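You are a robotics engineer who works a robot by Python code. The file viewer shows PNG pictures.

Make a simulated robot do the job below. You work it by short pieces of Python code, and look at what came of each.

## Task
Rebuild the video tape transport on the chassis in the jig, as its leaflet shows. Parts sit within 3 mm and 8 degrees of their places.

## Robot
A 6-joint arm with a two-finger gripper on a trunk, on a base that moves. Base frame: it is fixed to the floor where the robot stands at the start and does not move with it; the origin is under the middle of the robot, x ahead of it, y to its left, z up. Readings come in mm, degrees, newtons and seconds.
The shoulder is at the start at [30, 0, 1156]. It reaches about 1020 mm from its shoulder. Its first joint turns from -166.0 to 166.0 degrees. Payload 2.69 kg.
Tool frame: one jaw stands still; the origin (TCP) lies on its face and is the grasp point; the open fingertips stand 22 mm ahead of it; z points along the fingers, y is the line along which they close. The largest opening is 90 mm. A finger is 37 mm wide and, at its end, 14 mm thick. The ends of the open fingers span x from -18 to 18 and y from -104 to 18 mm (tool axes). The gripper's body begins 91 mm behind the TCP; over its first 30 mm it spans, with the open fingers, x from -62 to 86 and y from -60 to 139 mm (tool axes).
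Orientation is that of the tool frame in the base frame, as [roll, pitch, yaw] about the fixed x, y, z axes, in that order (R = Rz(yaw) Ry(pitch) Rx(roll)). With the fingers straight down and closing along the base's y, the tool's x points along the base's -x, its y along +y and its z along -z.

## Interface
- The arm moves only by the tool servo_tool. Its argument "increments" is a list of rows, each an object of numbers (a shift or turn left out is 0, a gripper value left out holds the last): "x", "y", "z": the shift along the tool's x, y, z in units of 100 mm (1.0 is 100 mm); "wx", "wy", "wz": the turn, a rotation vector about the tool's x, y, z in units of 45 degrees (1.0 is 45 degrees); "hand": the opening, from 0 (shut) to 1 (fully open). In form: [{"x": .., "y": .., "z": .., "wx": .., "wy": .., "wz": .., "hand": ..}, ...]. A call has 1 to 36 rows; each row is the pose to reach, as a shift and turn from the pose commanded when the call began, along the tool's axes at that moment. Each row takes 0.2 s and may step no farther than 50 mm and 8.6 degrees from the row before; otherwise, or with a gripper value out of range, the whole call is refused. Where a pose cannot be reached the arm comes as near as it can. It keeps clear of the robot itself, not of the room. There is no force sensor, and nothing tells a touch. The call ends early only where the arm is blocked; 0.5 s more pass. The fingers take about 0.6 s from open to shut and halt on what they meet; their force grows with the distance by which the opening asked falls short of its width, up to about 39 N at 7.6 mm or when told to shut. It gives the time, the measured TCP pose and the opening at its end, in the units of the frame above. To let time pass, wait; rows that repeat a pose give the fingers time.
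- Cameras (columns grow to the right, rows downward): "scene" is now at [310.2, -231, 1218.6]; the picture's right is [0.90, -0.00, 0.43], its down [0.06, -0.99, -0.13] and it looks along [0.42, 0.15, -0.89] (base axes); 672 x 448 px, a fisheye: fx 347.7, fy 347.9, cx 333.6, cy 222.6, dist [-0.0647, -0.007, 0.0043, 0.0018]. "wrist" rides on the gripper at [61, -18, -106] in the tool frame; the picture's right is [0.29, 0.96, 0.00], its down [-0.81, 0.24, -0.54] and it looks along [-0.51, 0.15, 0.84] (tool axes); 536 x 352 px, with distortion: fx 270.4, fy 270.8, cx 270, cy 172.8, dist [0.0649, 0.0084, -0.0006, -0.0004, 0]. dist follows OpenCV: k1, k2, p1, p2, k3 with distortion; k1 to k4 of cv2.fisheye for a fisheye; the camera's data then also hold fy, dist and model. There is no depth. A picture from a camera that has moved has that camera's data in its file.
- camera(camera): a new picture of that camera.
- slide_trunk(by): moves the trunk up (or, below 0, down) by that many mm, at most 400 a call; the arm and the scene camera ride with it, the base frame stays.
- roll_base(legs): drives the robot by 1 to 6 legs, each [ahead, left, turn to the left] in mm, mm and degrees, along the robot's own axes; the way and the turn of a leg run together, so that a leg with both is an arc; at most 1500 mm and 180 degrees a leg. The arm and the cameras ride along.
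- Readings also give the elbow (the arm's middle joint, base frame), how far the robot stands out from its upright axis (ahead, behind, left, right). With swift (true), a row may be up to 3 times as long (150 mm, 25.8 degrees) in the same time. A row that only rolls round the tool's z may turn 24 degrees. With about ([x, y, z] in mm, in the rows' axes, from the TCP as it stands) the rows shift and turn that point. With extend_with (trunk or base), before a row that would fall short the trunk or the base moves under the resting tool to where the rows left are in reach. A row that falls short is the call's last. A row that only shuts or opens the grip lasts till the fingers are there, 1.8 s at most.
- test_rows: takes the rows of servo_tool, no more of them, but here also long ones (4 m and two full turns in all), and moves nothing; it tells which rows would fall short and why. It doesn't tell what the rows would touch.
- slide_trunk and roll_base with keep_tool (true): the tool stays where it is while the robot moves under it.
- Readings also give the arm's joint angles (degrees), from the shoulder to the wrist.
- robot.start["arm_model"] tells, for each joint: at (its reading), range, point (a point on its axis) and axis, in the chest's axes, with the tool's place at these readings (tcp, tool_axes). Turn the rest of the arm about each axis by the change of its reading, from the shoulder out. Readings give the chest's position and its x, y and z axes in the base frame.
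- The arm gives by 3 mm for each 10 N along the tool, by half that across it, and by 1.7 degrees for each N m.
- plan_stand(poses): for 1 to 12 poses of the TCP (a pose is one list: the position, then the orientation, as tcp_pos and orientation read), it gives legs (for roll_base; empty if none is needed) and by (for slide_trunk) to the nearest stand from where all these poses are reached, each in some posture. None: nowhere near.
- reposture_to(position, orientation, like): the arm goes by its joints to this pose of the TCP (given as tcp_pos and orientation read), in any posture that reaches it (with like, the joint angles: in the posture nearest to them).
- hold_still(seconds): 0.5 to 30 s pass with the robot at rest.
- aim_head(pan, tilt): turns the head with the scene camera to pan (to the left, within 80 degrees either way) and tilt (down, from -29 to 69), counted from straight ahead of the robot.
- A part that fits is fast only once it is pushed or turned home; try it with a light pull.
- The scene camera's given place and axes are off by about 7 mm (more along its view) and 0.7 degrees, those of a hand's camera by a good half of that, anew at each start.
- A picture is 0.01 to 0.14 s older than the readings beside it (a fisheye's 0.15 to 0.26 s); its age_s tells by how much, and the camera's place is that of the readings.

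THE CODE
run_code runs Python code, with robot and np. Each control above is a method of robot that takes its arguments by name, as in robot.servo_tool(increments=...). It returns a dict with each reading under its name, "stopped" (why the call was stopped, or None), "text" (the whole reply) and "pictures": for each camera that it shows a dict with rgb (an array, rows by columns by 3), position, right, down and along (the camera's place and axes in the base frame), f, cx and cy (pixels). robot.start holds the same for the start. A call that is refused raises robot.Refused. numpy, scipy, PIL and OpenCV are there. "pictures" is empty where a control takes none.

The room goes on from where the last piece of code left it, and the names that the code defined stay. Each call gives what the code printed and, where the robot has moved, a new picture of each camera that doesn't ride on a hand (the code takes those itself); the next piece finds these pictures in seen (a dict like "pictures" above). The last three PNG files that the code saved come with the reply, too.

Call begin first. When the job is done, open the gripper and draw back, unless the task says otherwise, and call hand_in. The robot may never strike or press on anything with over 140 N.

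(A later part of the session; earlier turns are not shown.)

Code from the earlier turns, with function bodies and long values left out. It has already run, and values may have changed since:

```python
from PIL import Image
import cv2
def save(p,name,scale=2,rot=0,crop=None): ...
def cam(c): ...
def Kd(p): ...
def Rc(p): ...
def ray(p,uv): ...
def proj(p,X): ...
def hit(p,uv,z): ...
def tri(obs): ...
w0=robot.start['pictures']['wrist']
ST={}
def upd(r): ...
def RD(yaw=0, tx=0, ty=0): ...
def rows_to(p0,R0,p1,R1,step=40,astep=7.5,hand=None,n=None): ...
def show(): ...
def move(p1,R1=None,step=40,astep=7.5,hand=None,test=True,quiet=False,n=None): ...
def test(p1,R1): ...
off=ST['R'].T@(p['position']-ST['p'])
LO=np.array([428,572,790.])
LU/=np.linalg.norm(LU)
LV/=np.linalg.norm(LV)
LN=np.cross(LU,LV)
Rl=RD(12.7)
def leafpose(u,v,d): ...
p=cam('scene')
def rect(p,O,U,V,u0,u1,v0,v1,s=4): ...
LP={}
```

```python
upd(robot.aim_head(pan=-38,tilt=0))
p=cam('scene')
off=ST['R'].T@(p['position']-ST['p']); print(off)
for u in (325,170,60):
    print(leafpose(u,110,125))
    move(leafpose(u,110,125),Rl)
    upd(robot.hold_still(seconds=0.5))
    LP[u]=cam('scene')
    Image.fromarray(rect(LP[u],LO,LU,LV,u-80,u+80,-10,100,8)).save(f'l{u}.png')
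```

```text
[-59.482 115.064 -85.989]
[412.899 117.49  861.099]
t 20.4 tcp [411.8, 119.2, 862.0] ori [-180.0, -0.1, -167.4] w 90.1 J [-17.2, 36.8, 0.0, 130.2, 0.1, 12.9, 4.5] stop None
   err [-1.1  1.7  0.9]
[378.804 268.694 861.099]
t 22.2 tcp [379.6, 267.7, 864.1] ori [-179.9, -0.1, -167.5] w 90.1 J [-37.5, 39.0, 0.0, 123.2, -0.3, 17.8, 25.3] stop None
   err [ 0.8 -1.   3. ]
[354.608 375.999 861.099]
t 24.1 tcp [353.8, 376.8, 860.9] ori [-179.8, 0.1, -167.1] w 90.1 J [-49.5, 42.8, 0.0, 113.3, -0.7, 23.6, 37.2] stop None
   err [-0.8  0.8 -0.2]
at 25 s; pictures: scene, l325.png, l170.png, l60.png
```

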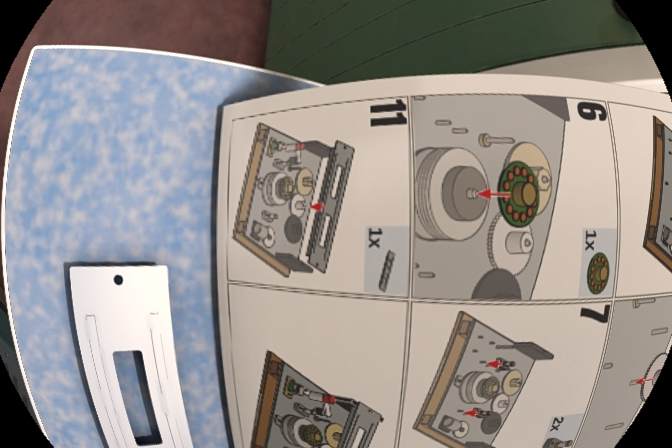

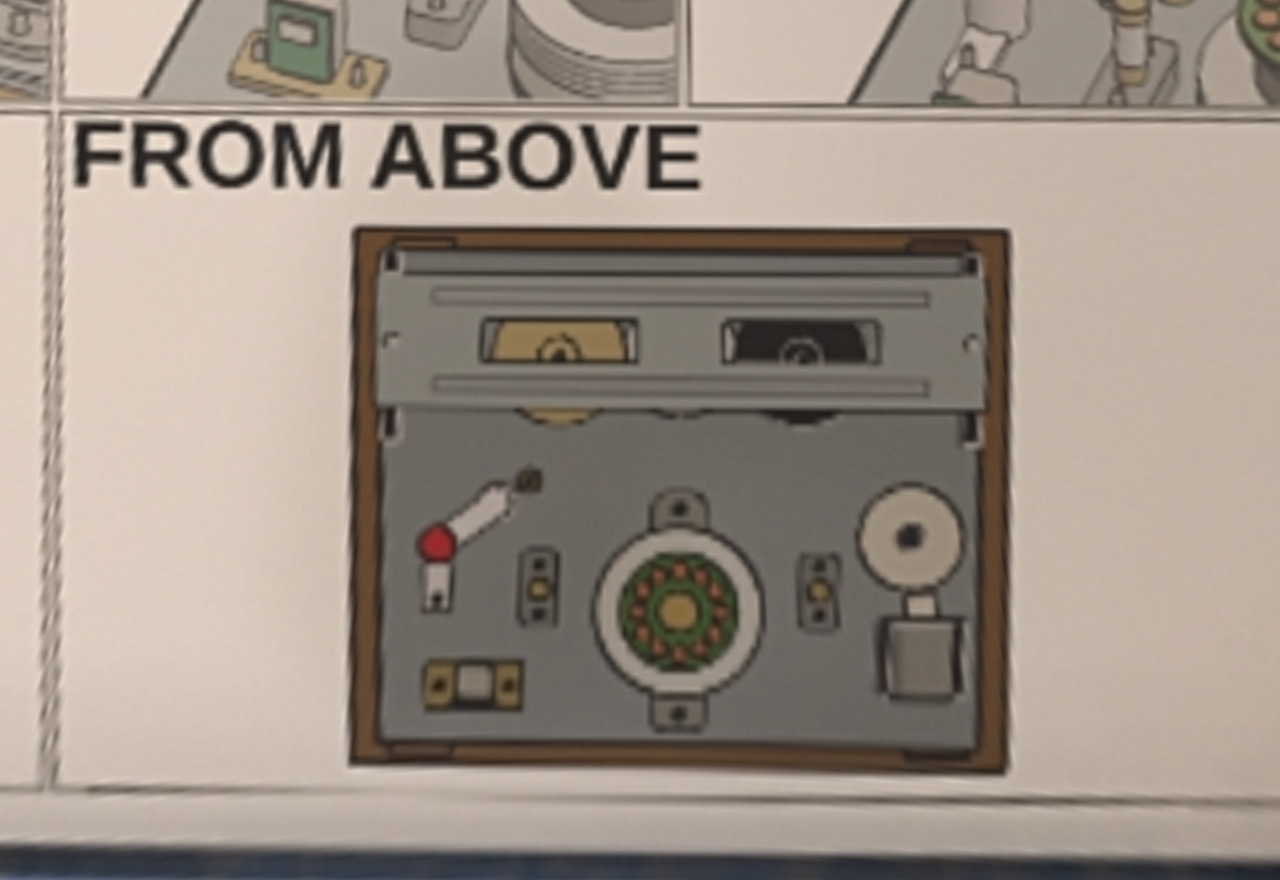

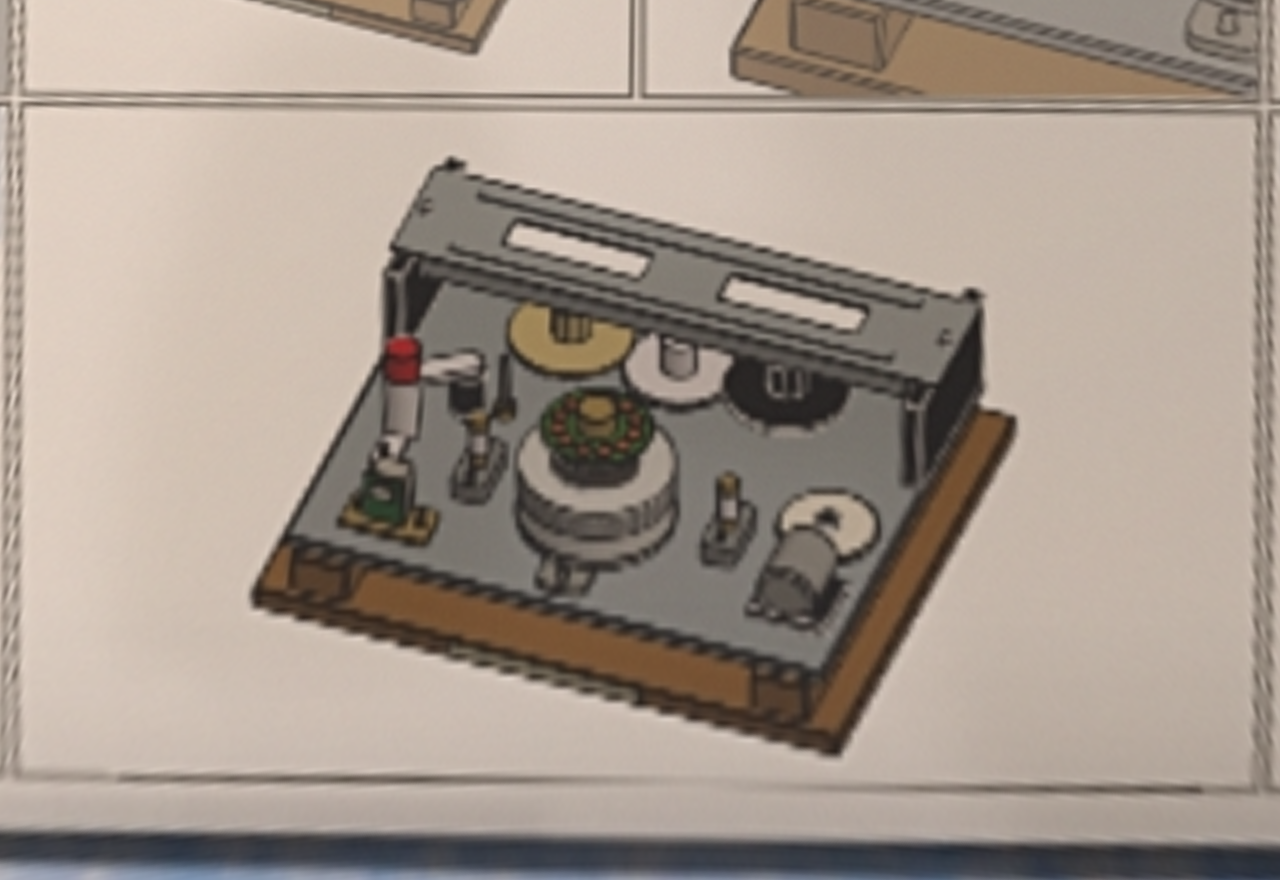

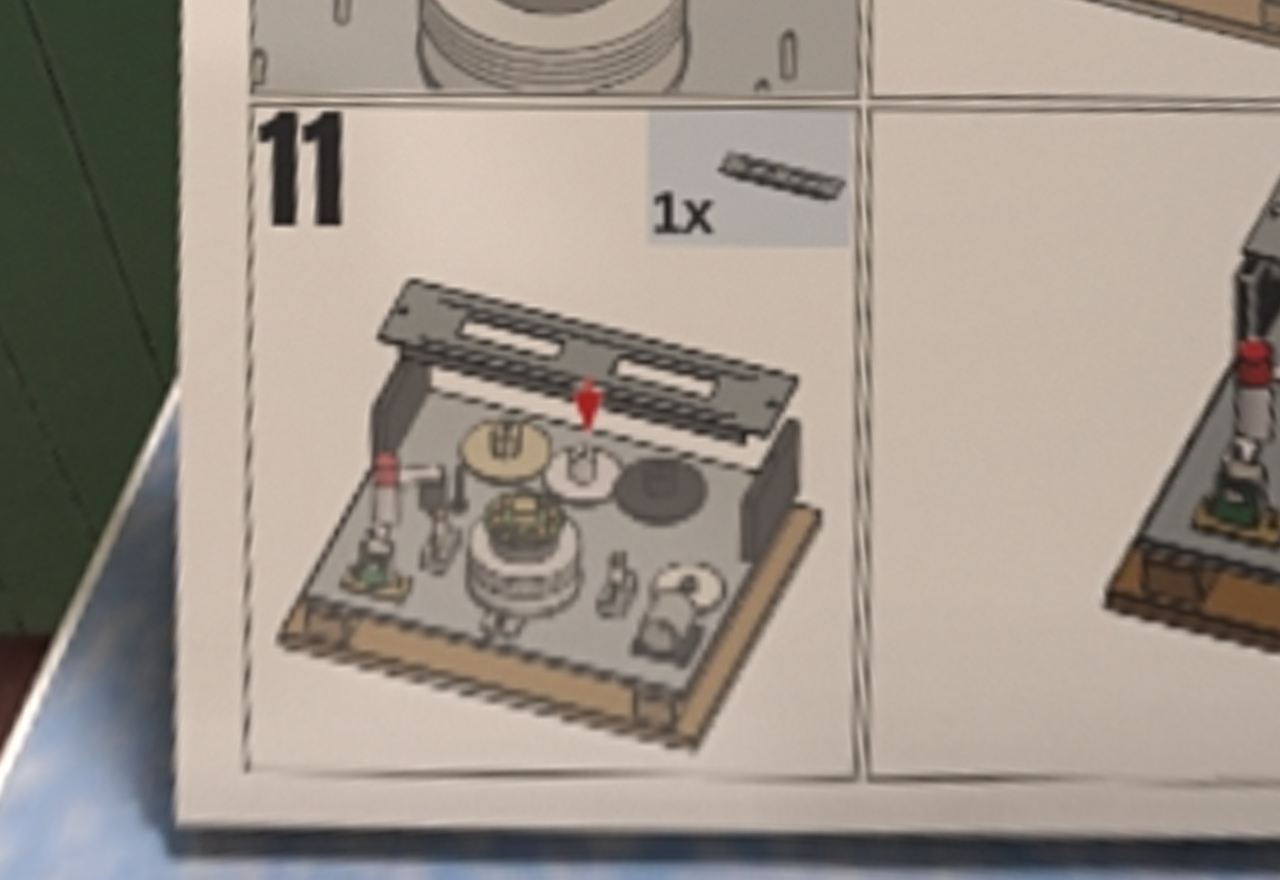

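```python
move([354,370,1200],RD(0))
upd(robot.aim_head(pan=0,tilt=0))
SV=[]
test([700,330,1250],RD(0))
move([700,330,1250],RD(0))
upd(robot.hold_still(seconds=0.5))
p=cam('scene'); SV.append(p); save(p,'s1.png',2.5,90); print(ST['R'].T@(p['position']-ST['p']),p['along'])
```

```text
t 27.6 tcp [349.8, 365.2, 1198.2] ori [-180.0, 0.0, -179.8] w 90.1 J [-48.9, 11.9, 0.0, 100.7, -0.1, 67.2, 48.8] stop None
   err [-4.2 -4.8 -1.8]
would fall short: row 9 (row 9: the arm is stretched; short by 40.0 mm and 0.0 degrees; the last pose is in reach with the trunk moved by 100.0 mm; with extend_with the robot looks for a place from which the rows are in reach)
t 31.8 tcp [663.7, 336.5, 1245.2] ori [-180.0, 0.0, -179.8] w 90.1 J [-28.0, 57.9, 0.0, 14.9, 0.0, 106.9, 27.9] stop None
   err [-36.3   6.5  -4.8]
[ -0.087 114.5   -64.7  ] [ 0.002 -0.001 -1.   ]
at 32 s; pictures: scene, s1.png
```

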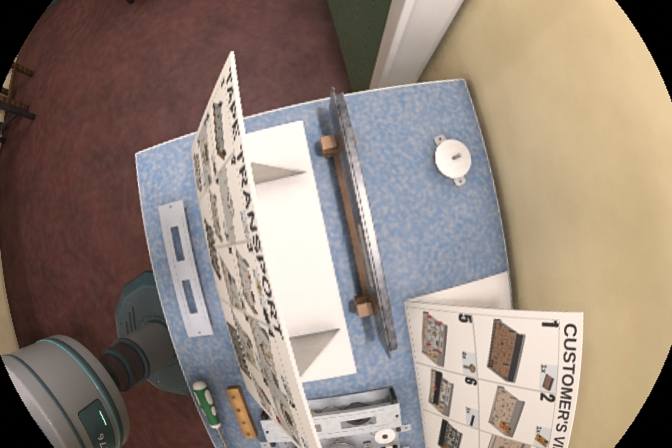

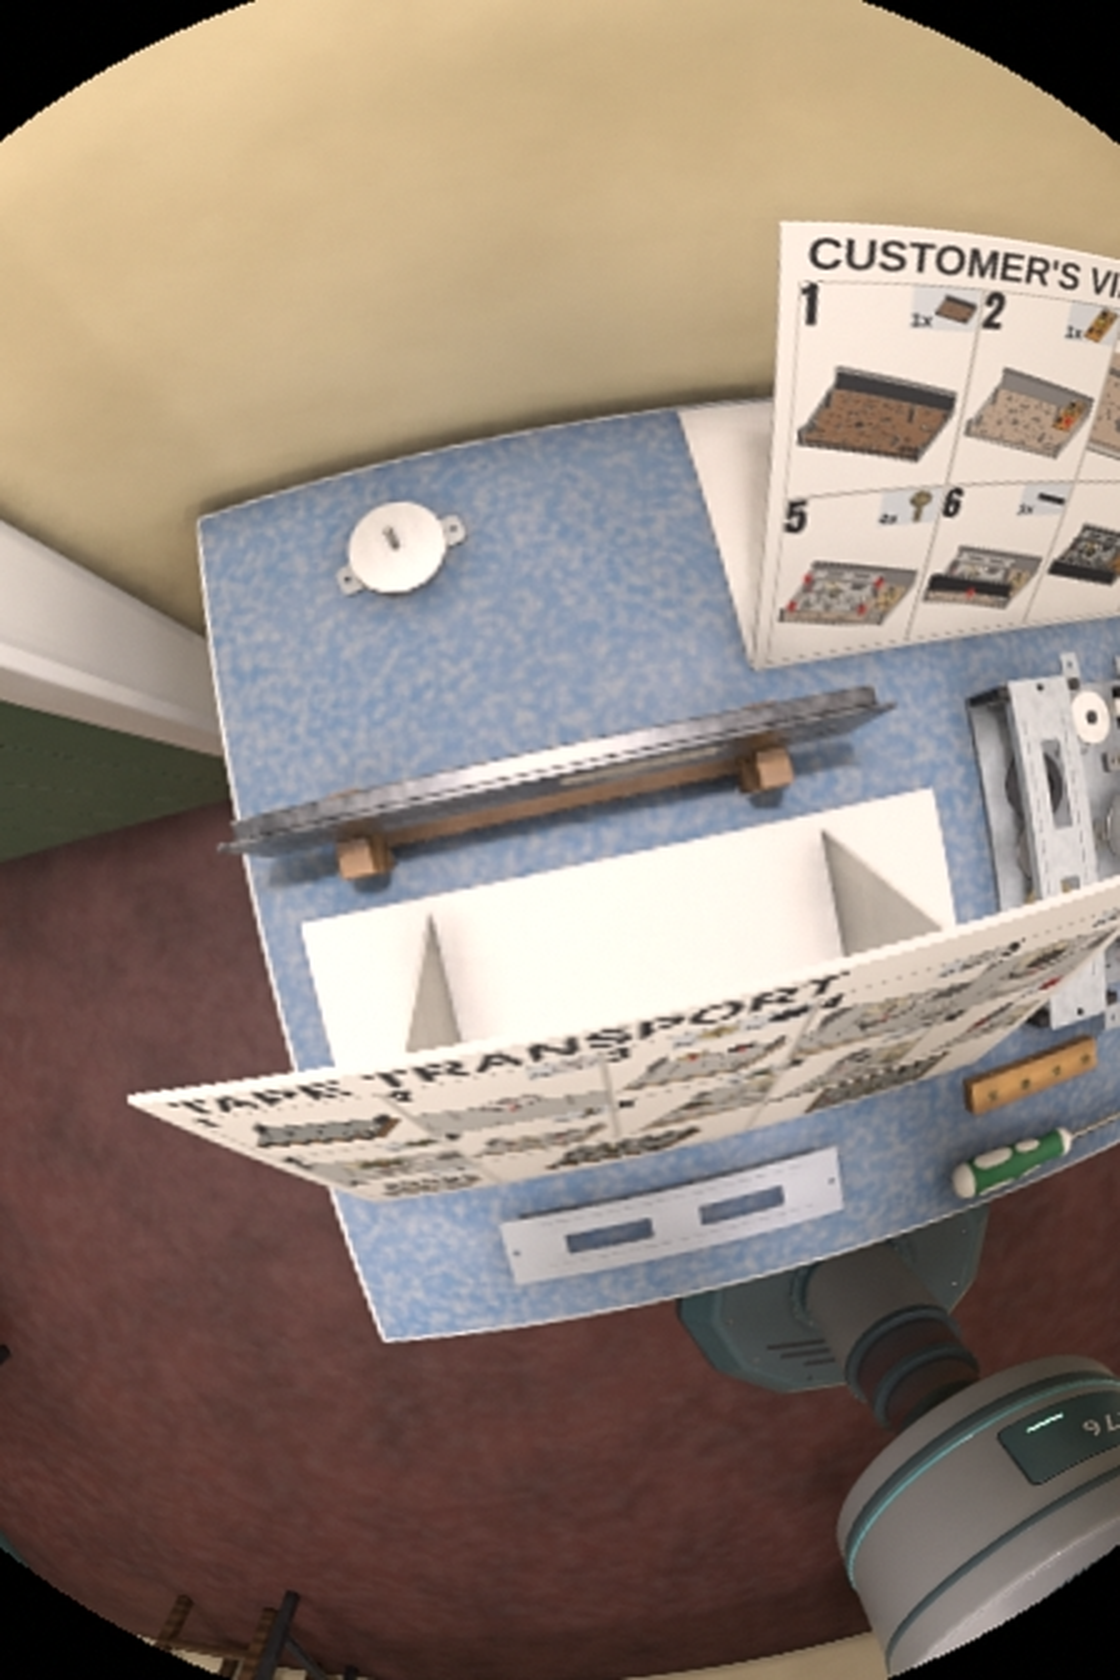

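```python
print(hit(p,(453,158),800))
for i,y in enumerate((-150,-520)):
    move([[640,520][i],y,1200],RD(0))
    upd(robot.hold_still(seconds=0.5))
    p=cam('scene'); SV.append(p); save(p,f's{i}.png',2.5,90)
```

```text
[850.98  551.859 800.   ]
t 36.3 tcp [636.3, -152.2, 1201.7] ori [-179.9, -0.1, 179.7] w 90.1 J [14.0, 31.4, 0.0, 70.8, -0.1, 77.6, -13.7] stop None
   err [-3.7 -2.2  1.7]
t 39.4 tcp [518.9, -518.0, 1197.3] ori [179.9, 0.1, 179.7] w 90.1 J [46.9, 49.4, 0.0, 39.3, 0.3, 91.2, -46.5] stop None
   err [-1.1  2.  -2.7]
at 40 s; pictures: scene, s0.png, s1.png
```

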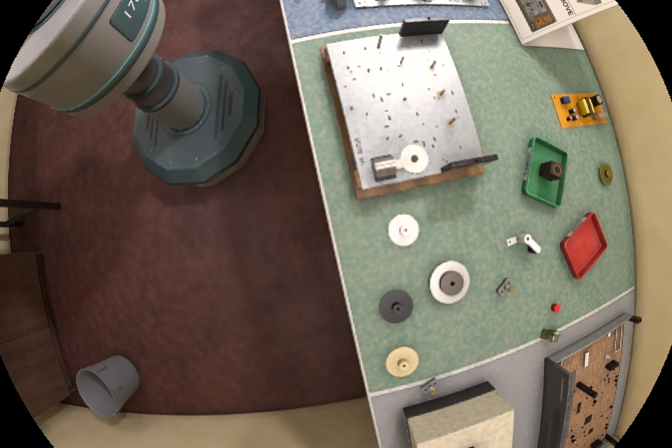

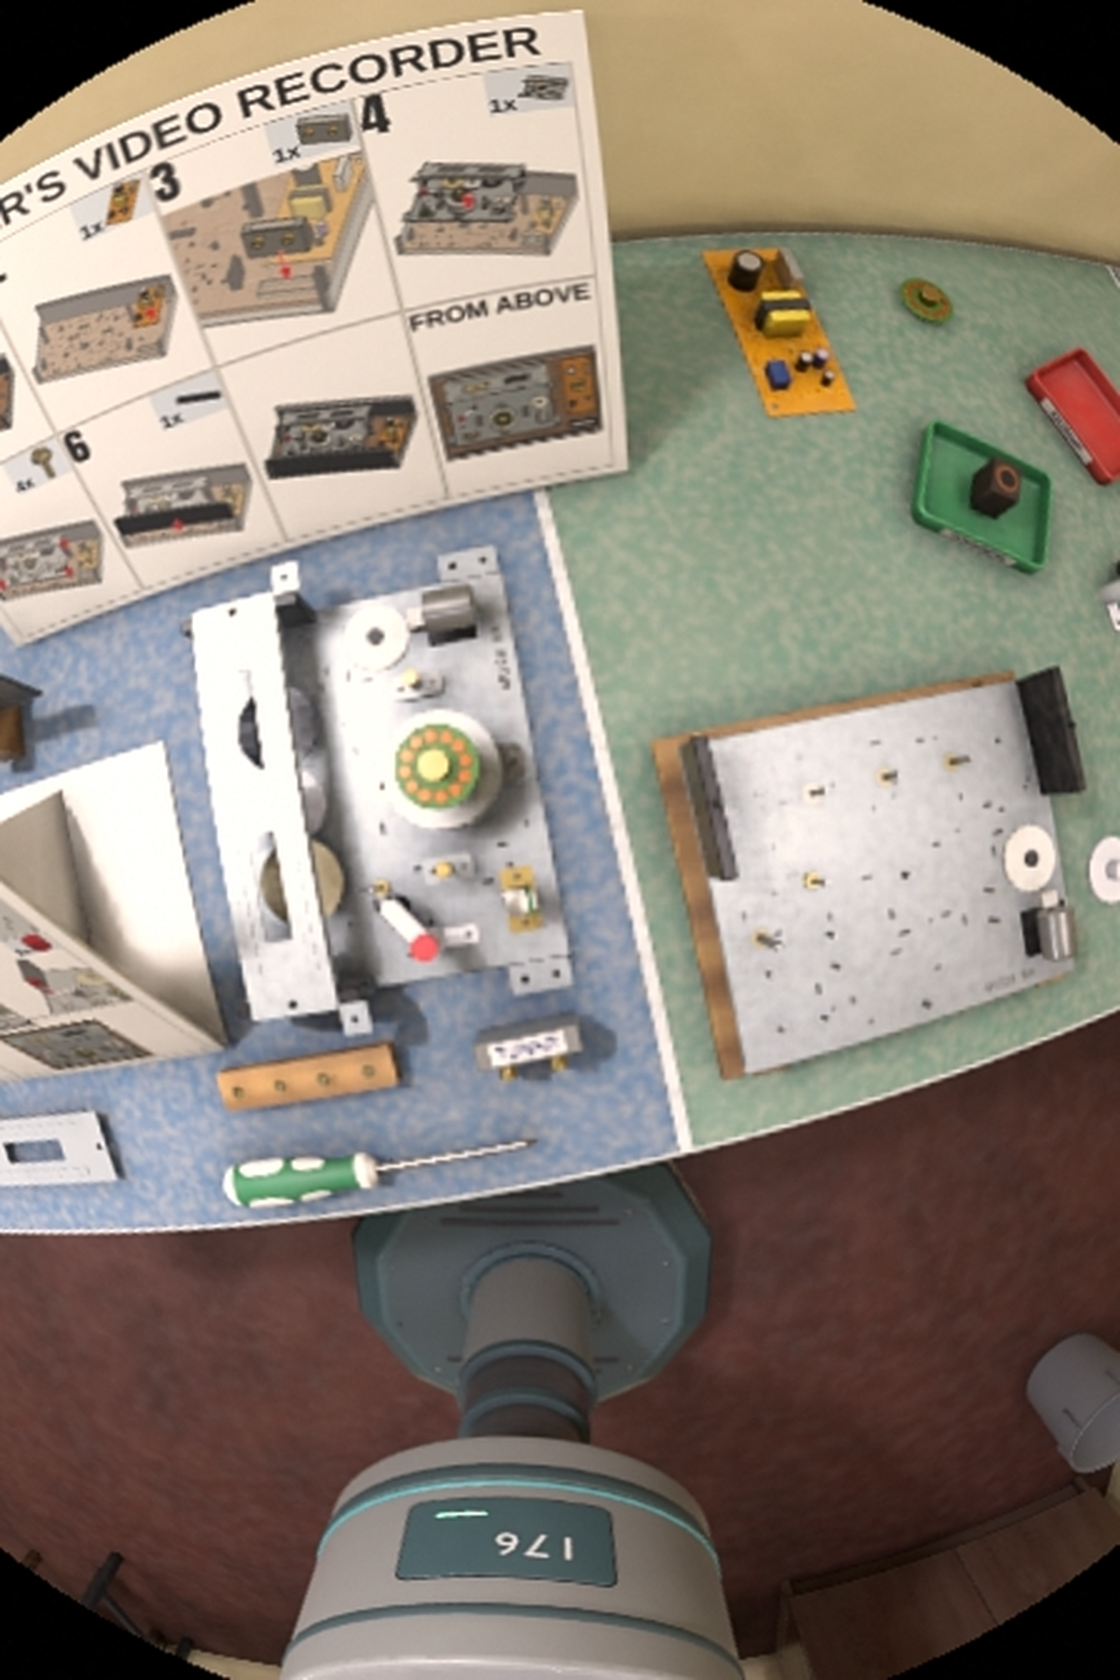

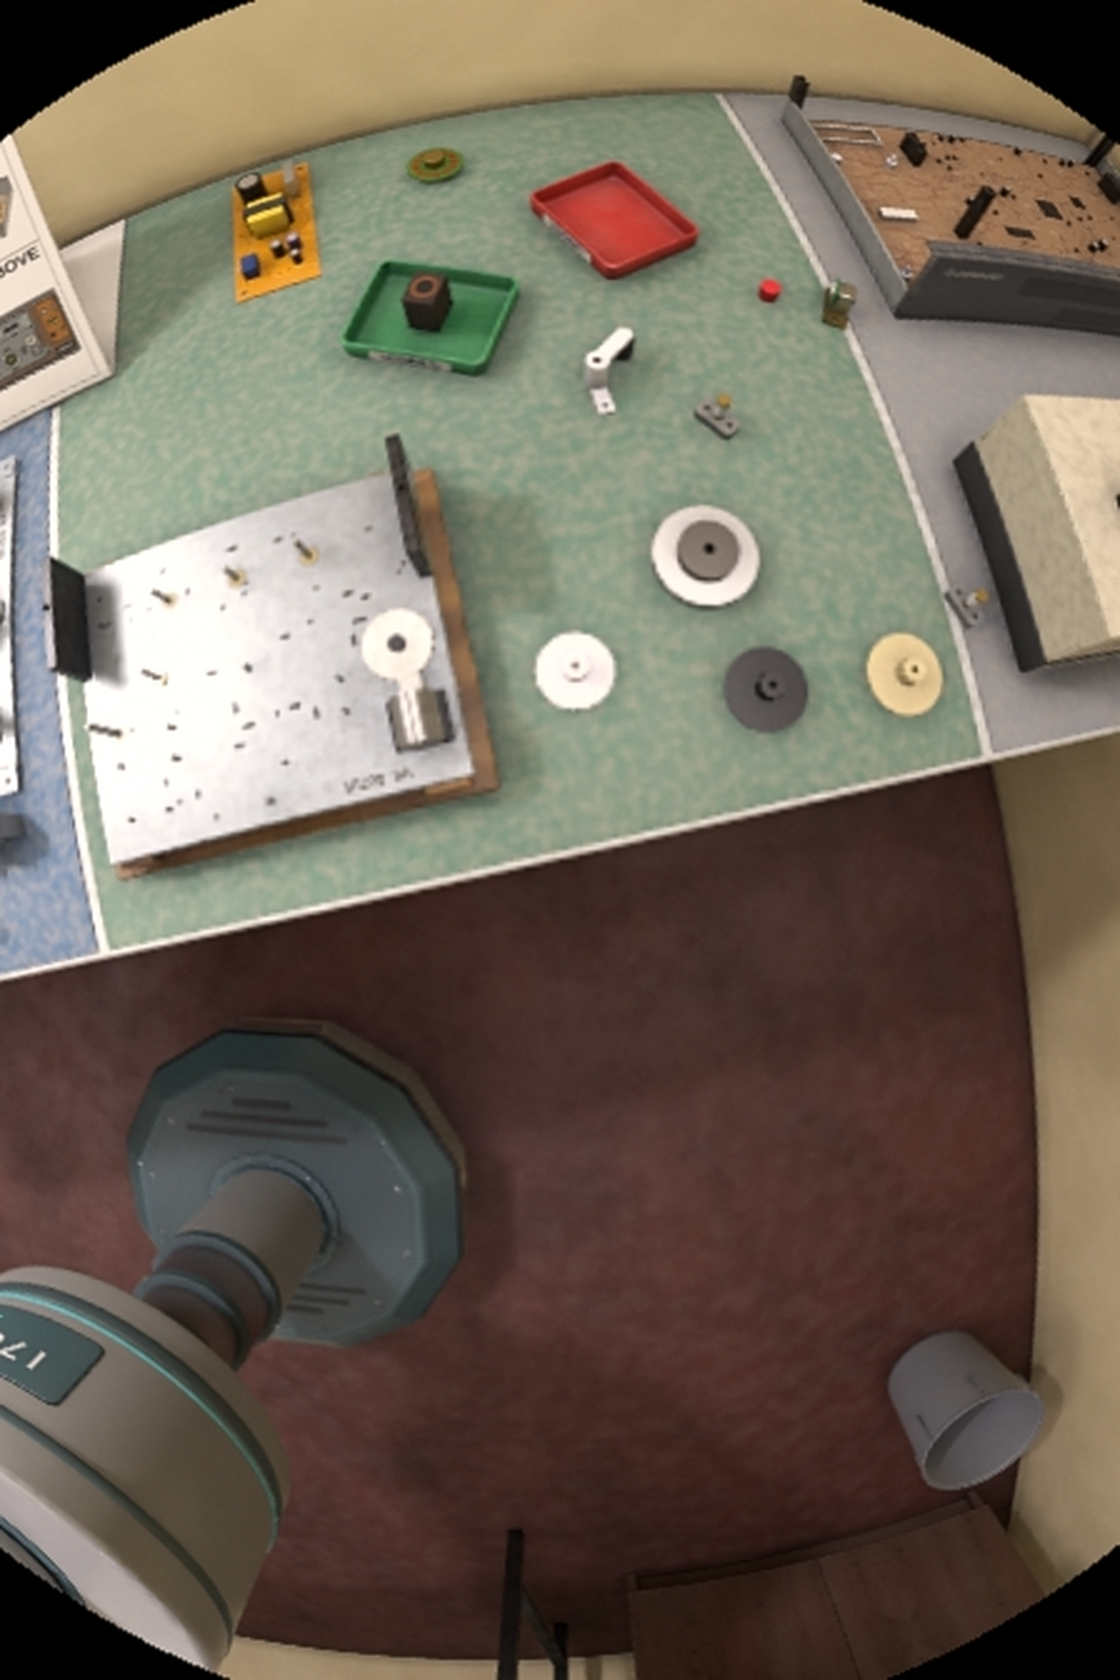

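```python
p=SV[-1]
names=dict(idler=(404,230),black=(396,306),cream=(402,362),udrum=(450,282),g1=(505,287),g2=(430,386),pinch=(525,241),cap=(555,308),ac=(549,335),stator=(606,174),
 c1=(327,45),c2=(361,189),e1=(292,42),e2=(371,395),back=(634,288))
for k,v in names.items(): print(k,hit(p,v,785))
def ortho(p,x0,x1,y0,y1,z,s=2,grid=50):
    # picture: up = +x, left = +y
    a=rect(p,np.array([0,0,z]),np.array([0,-1.,0]),np.array([1.,0,0]),-y1,-y0,x0,x1,s).copy()
    if grid:
        for x in np.arange(np.ceil(x0/grid)*grid,x1,grid):
            r_=int((x1-x)*s); cv2.line(a,(0,r_),(12,r_),(255,0,0),1); cv2.putText(a,str(int(x)),(14,r_+4),0,0.45,(255,0,0),1)
        for y in np.arange(np.ceil(y0/grid)*grid,y1,grid):
            c=int((y1-y)*s); cv2.line(a,(c,0),(c,12),(255,0,0),1); cv2.putText(a,str(int(y)),(c-16,26),0,0.45,(255,0,0),1)
    return a
Image.fromarray(ortho(p,420,1120,-800,-50,782,1.8)).save('m.png')
```

```text
idler [ 618.677 -414.231  785.   ]
black [ 608.616 -522.415  785.   ]
cream [ 621.431 -611.853  785.   ]
udrum [ 689.439 -490.713  785.   ]
g1 [ 785.809 -504.695  785.   ]
g2 [ 669.884 -659.681  785.   ]
pinch [ 821.634 -434.016  785.   ]
cap [ 899.42 -551.9   785.  ]
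ac [ 893.61  -600.631  785.   ]
stator [1040.778 -313.645  785.   ]
c1 [ 511.939 -130.078  785.   ]
c2 [ 558.621 -357.224  785.   ]
e1 [ 457.406 -122.109  785.   ]
e2 [ 576.361 -667.794  785.   ]
back [1158.083 -545.882  785.   ]
at 40 s; pictures: m.png
```

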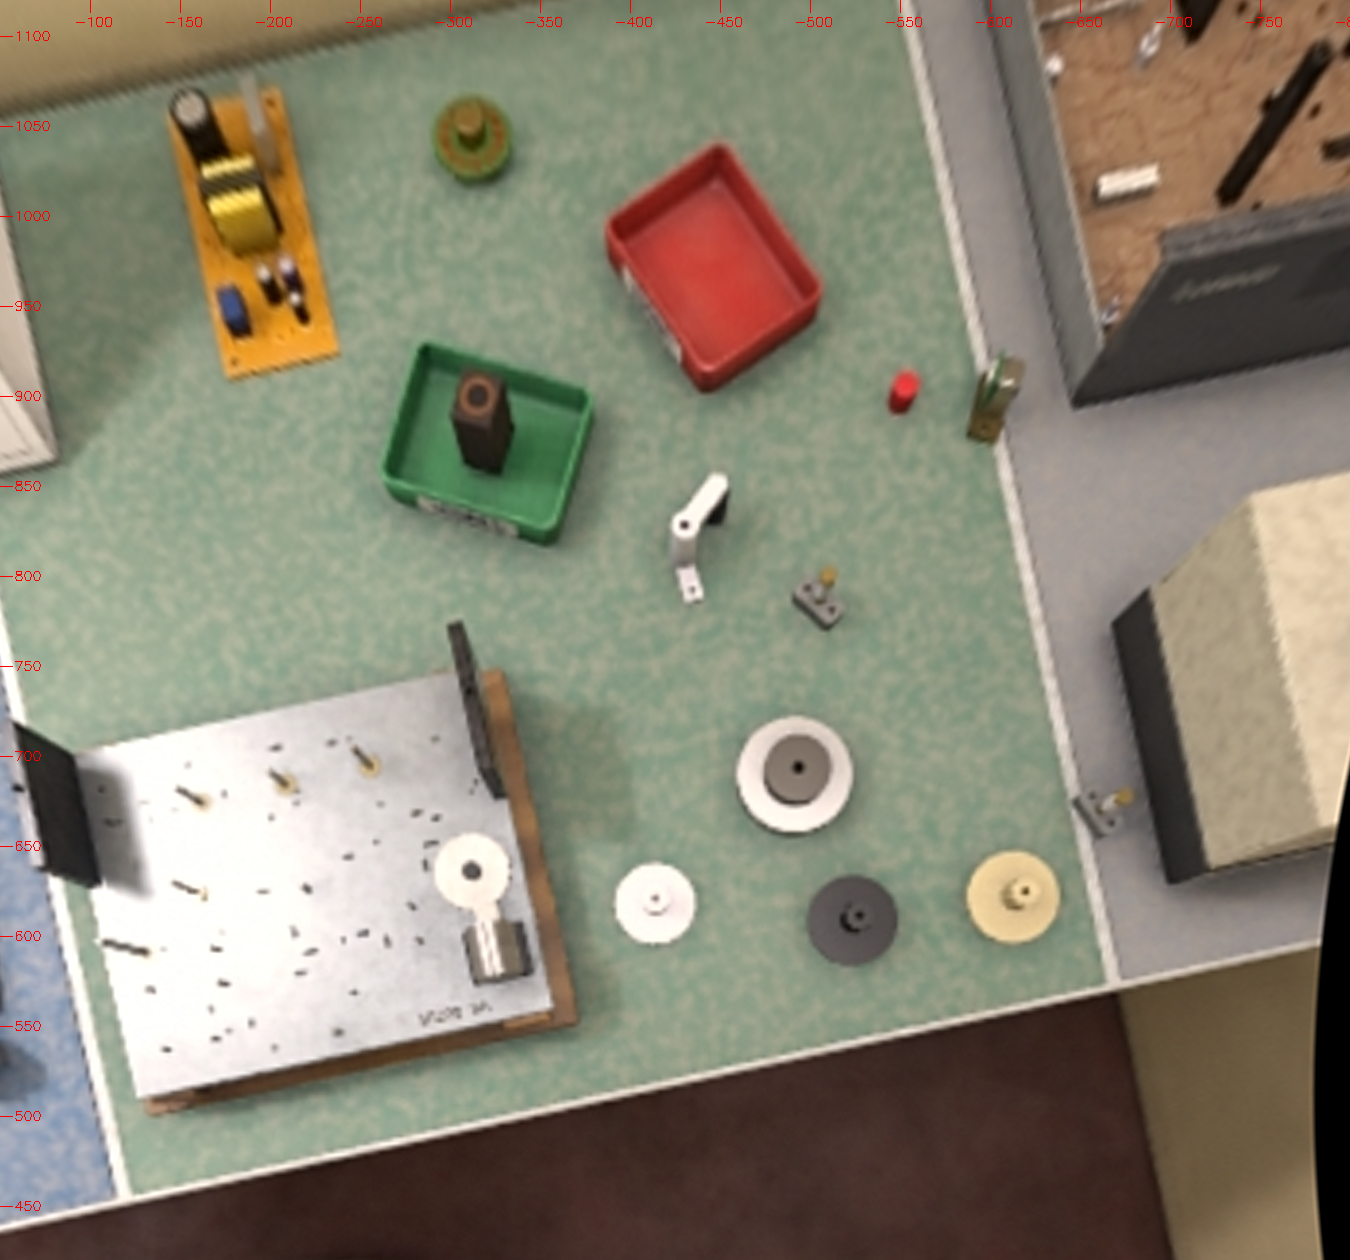

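```python
print(hit(w0,[(88,77),(455,107),(60,87),(477,122)],15))
move([400,-300,1150],RD(12.3))
def grip(w,n=1):
    h=float(np.clip(w/90,0,1))
    r=upd(robot.servo_tool(increments=[dict(hand=h)]*n)); return r
ims=[]
for w in (90,45,15,0):
    grip(w); upd(robot.hold_still(seconds=0.5)); show()
    ims.append(cam('wrist')['rgb'])
save(np.vstack([np.hstack(ims[:2]),np.hstack(ims[2:])]),'g.png',1.4)
```

```text
[[  716.623 -1034.714    15.   ]
 [  376.951   551.973    15.   ]
 [  797.391 -1146.653    15.   ]
 [  412.029   691.92     15.   ]]
t 41.8 tcp [402.2, -300.4, 1149.0] ori [-179.6, 0.5, -167.4] w 90.1 J [39.1, 13.0, 0.0, 107.3, 0.2, 59.1, -51.8] stop None
   err [ 2.2 -0.4 -1. ]
t 42.6 tcp [402.2, -300.8, 1149.4] ori [-179.8, 0.4, -167.4] w 90.1 J [39.2, 13.0, 0.0, 107.1, 0.4, 59.4, -51.9] stop None
t 43.9 tcp [403.2, -300.5, 1148.3] ori [-179.9, 0.4, -167.5] w 45.2 J [39.1, 13.1, 0.0, 106.9, 0.4, 59.7, -51.8] stop None
t 45.2 tcp [403.2, -300.9, 1147.9] ori [-180.0, 0.3, -167.6] w 15.2 J [39.1, 13.2, 0.0, 106.8, 0.4, 59.7, -51.9] stop None
t 46.5 tcp [403.0, -300.7, 1148.4] ori [179.9, 0.3, -167.6] w 0.0 J [39.1, 13.2, 0.0, 106.8, 0.4, 59.9, -51.9] stop None
at 47 s; pictures: scene, g.png
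```

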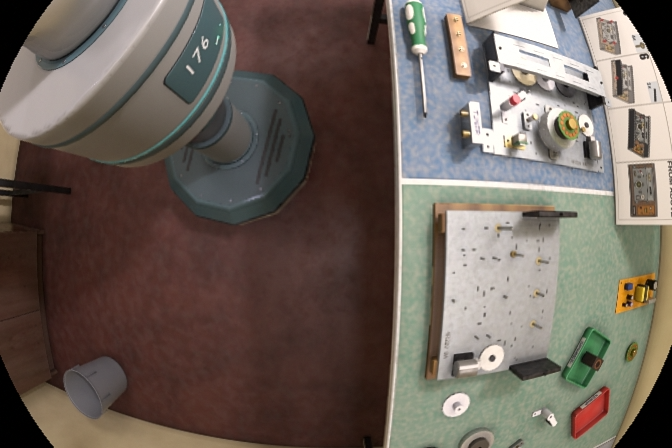

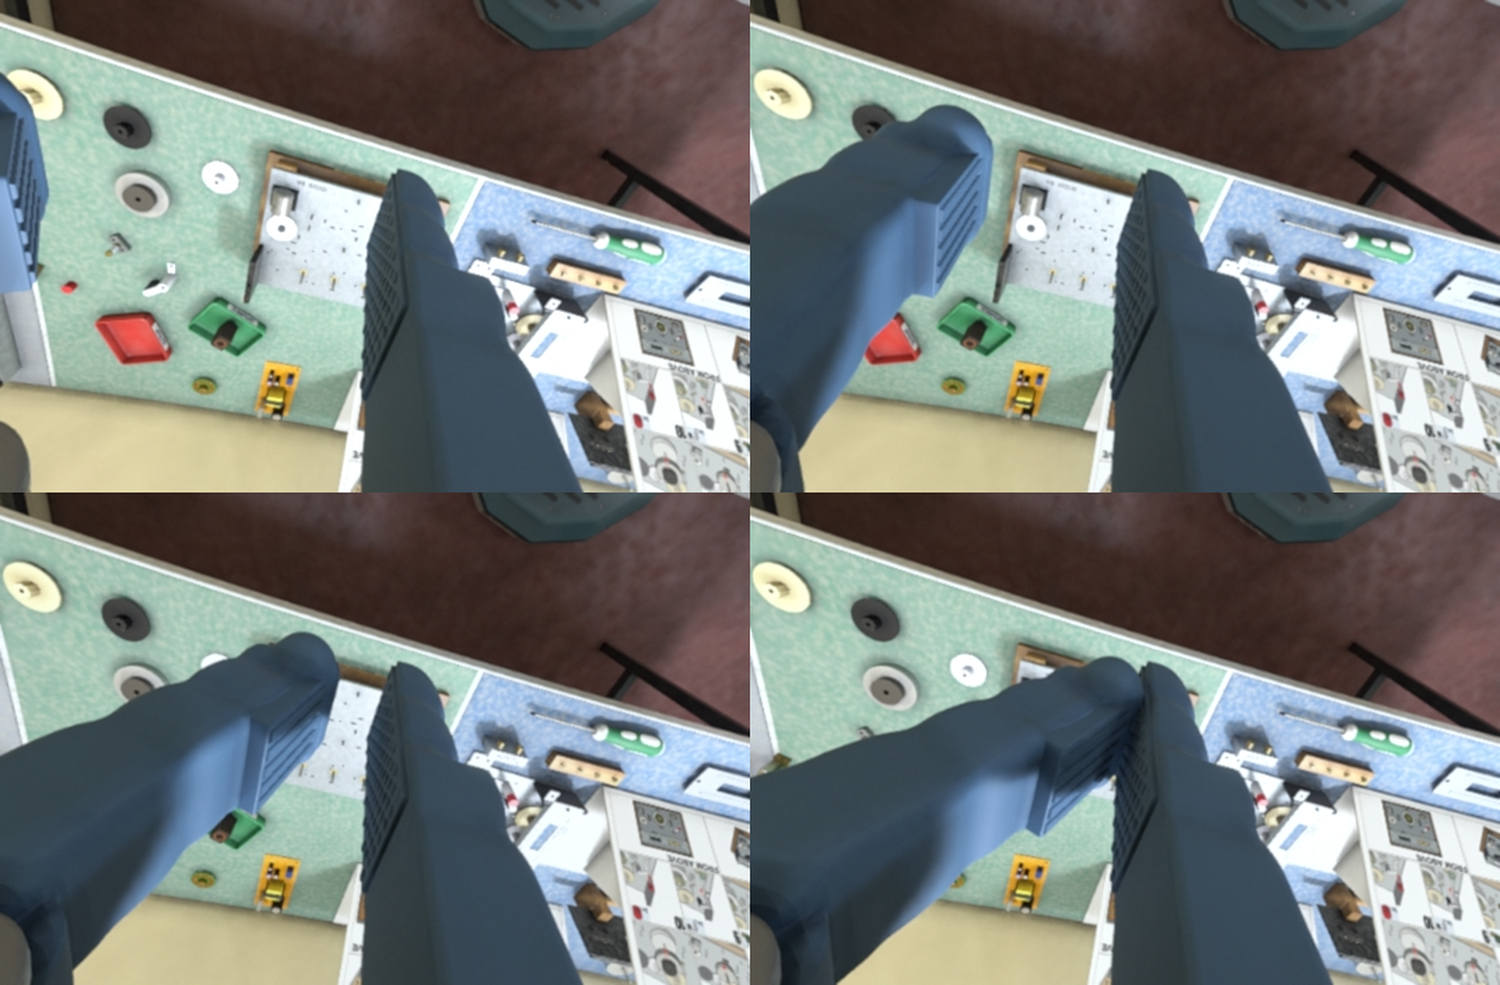

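```python
def tocam(p):
    # camera data in the tool frame
    q=dict(p); R=ST['R']
    q['position']=R.T@(p['position']-ST['p'])
    for k in ('right','down','along'): q[k]=R.T@p[k]
    return q
grip(15)
G={}
ims=[]
for pan,tilt in ((0,25),(-28,35),(28,35),(-35,55)):
    upd(robot.aim_head(pan=pan,tilt=tilt)); upd(robot.hold_still(seconds=0.5))
    q=tocam(cam('scene')); G[(pan,tilt,15)]=q; print(pan,tilt,q['position'],q['along'])
    ims.append(q['rgb'])
save(np.vstack([np.hstack(ims[:2]),np.hstack(ims[2:])]),'g.png',1.2)
```

```text
0 25 [ -1.096  70.782 -63.85 ] [-0.003 -0.421  0.907]
-28 35 [-45.334  53.853 -79.655] [-0.385 -0.571  0.725]
28 35 [ 43.488  53.621 -79.666] [ 0.383 -0.573  0.725]
-35 55 [ -45.063   23.489 -100.462] [-0.331 -0.818  0.471]
at 55 s; pictures: scene, g.png
```

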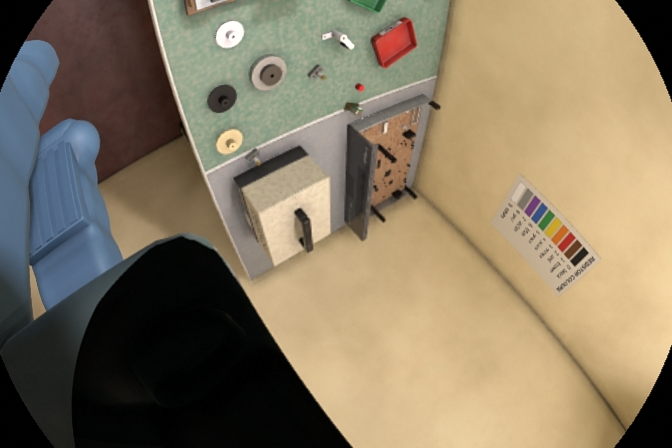

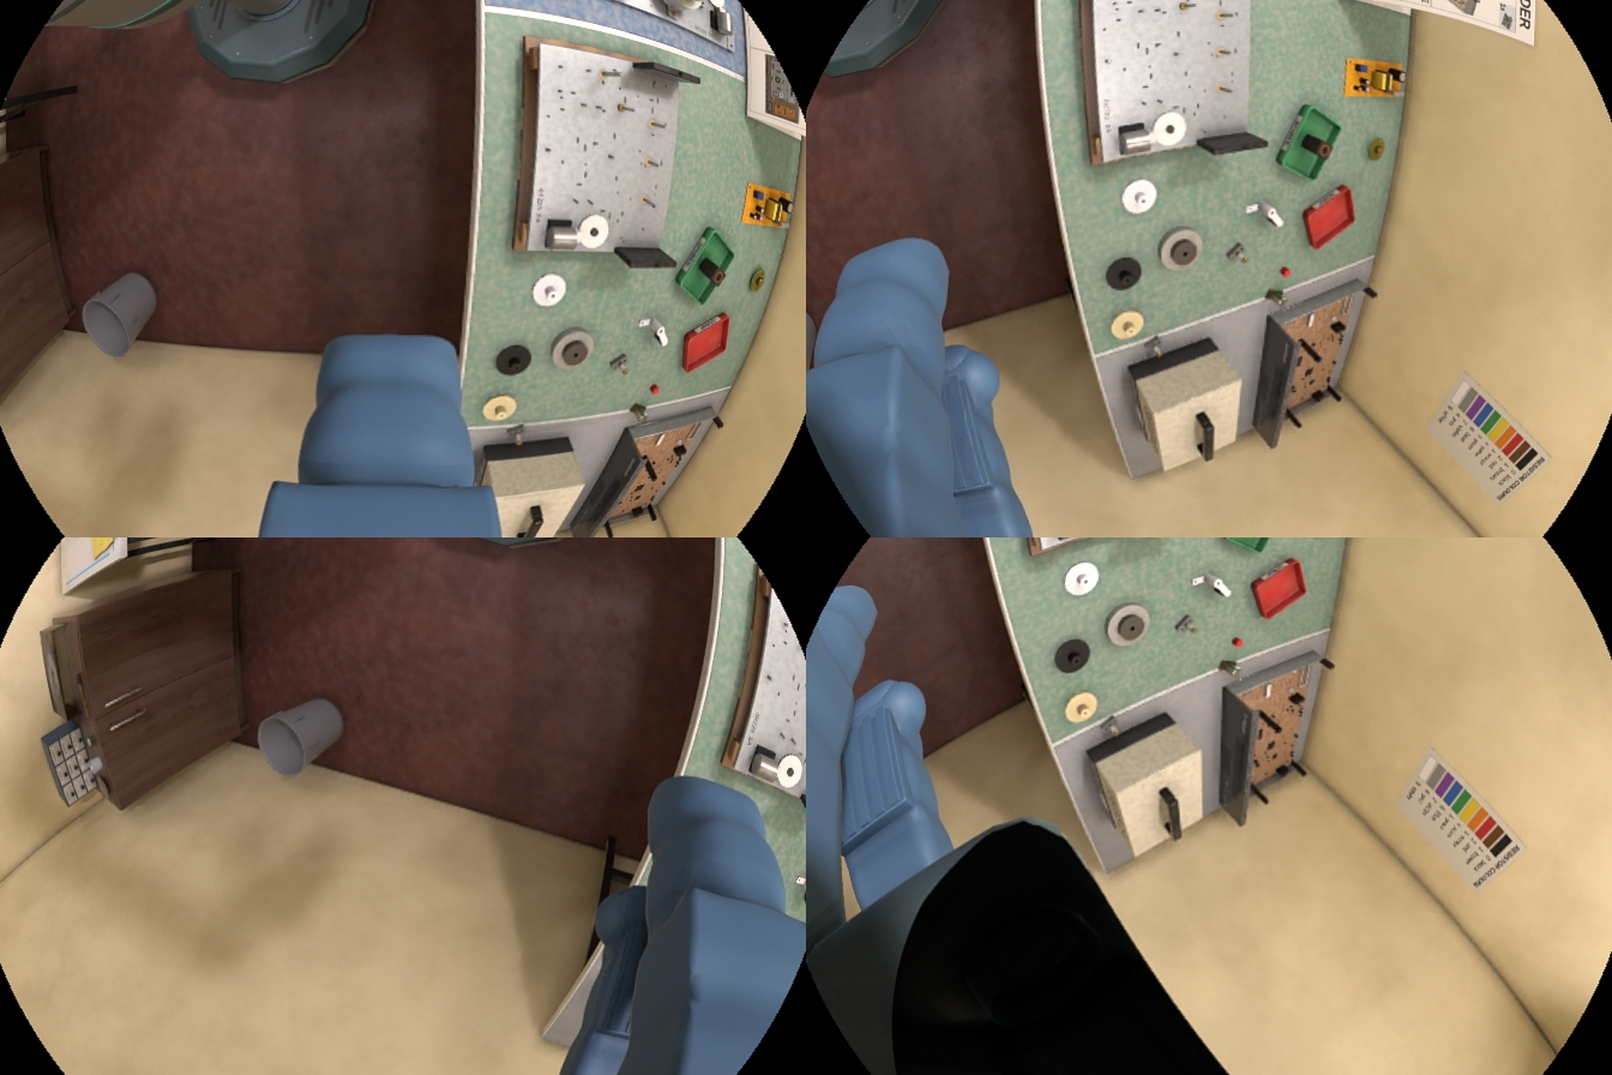

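```python
for w in (0,15,30,45,62,90):
    grip(w); upd(robot.hold_still(seconds=0.5))
    G[('w',w)]=tocam(cam('wrist')); G[('s',w)]=tocam(cam('scene')); print(w,ST['w'])
print(G[('w',0)]['position'],G[('w',0)]['along'],G[('w',0)]['right'])
def gridimg(a,crop,scale,step=10):
    im=np.array(Image.fromarray(a[crop[1]:crop[3],crop[0]:crop[2]]).resize((int((crop[2]-crop[0])*scale),int((crop[3]-crop[1])*scale)),Image.BICUBIC))
    for x in range(int(np.ceil(crop[0]/step)*step),crop[2],step):
        c=int((x-crop[0]+0.5)*scale); cv2.line(im,(c,0),(c,6),(255,255,0),1)
        if x%(2*step)==0: cv2.putText(im,str(x),(c-12,18),0,0.4,(255,255,0),1)
    for y in range(int(np.ceil(crop[1]/step)*step),crop[3],step):
        c=int((y-crop[1]+0.5)*scale); cv2.line(im,(0,c),(6,c),(255,255,0),1)
        if y%(2*step)==0: cv2.putText(im,str(y),(8,c+4),0,0.4,(255,255,0),1)
    return im
def gam(a,g=0.6): return (255*(a/255.)**g).astype(np.uint8)
Image.fromarray(np.hstack([gridimg(gam(G[('w',w)]['rgb']),(130,90,330,310),4) for w in (0,15)])).save('g1.png')
Image.fromarray(np.hstack([gridimg(gam(G[('w',w)]['rgb']),(40,50,240,270),4) for w in (30,62)])).save('g2.png')
Image.fromarray(np.hstack([gridimg(G[('s',w)]['rgb'],(0,20,130,350),3) for w in (0,15,30,62)])).save('g3.png')
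```

```text
0 0.1
15 14.7
30 30.5
45 44.8
62 62.0
90 90.0
[  60.448  -19.134 -106.606] [-0.515  0.155  0.843] [ 0.286  0.958 -0.002]
at 62 s; pictures: scene, g1.png, g2.png, g3.png
```

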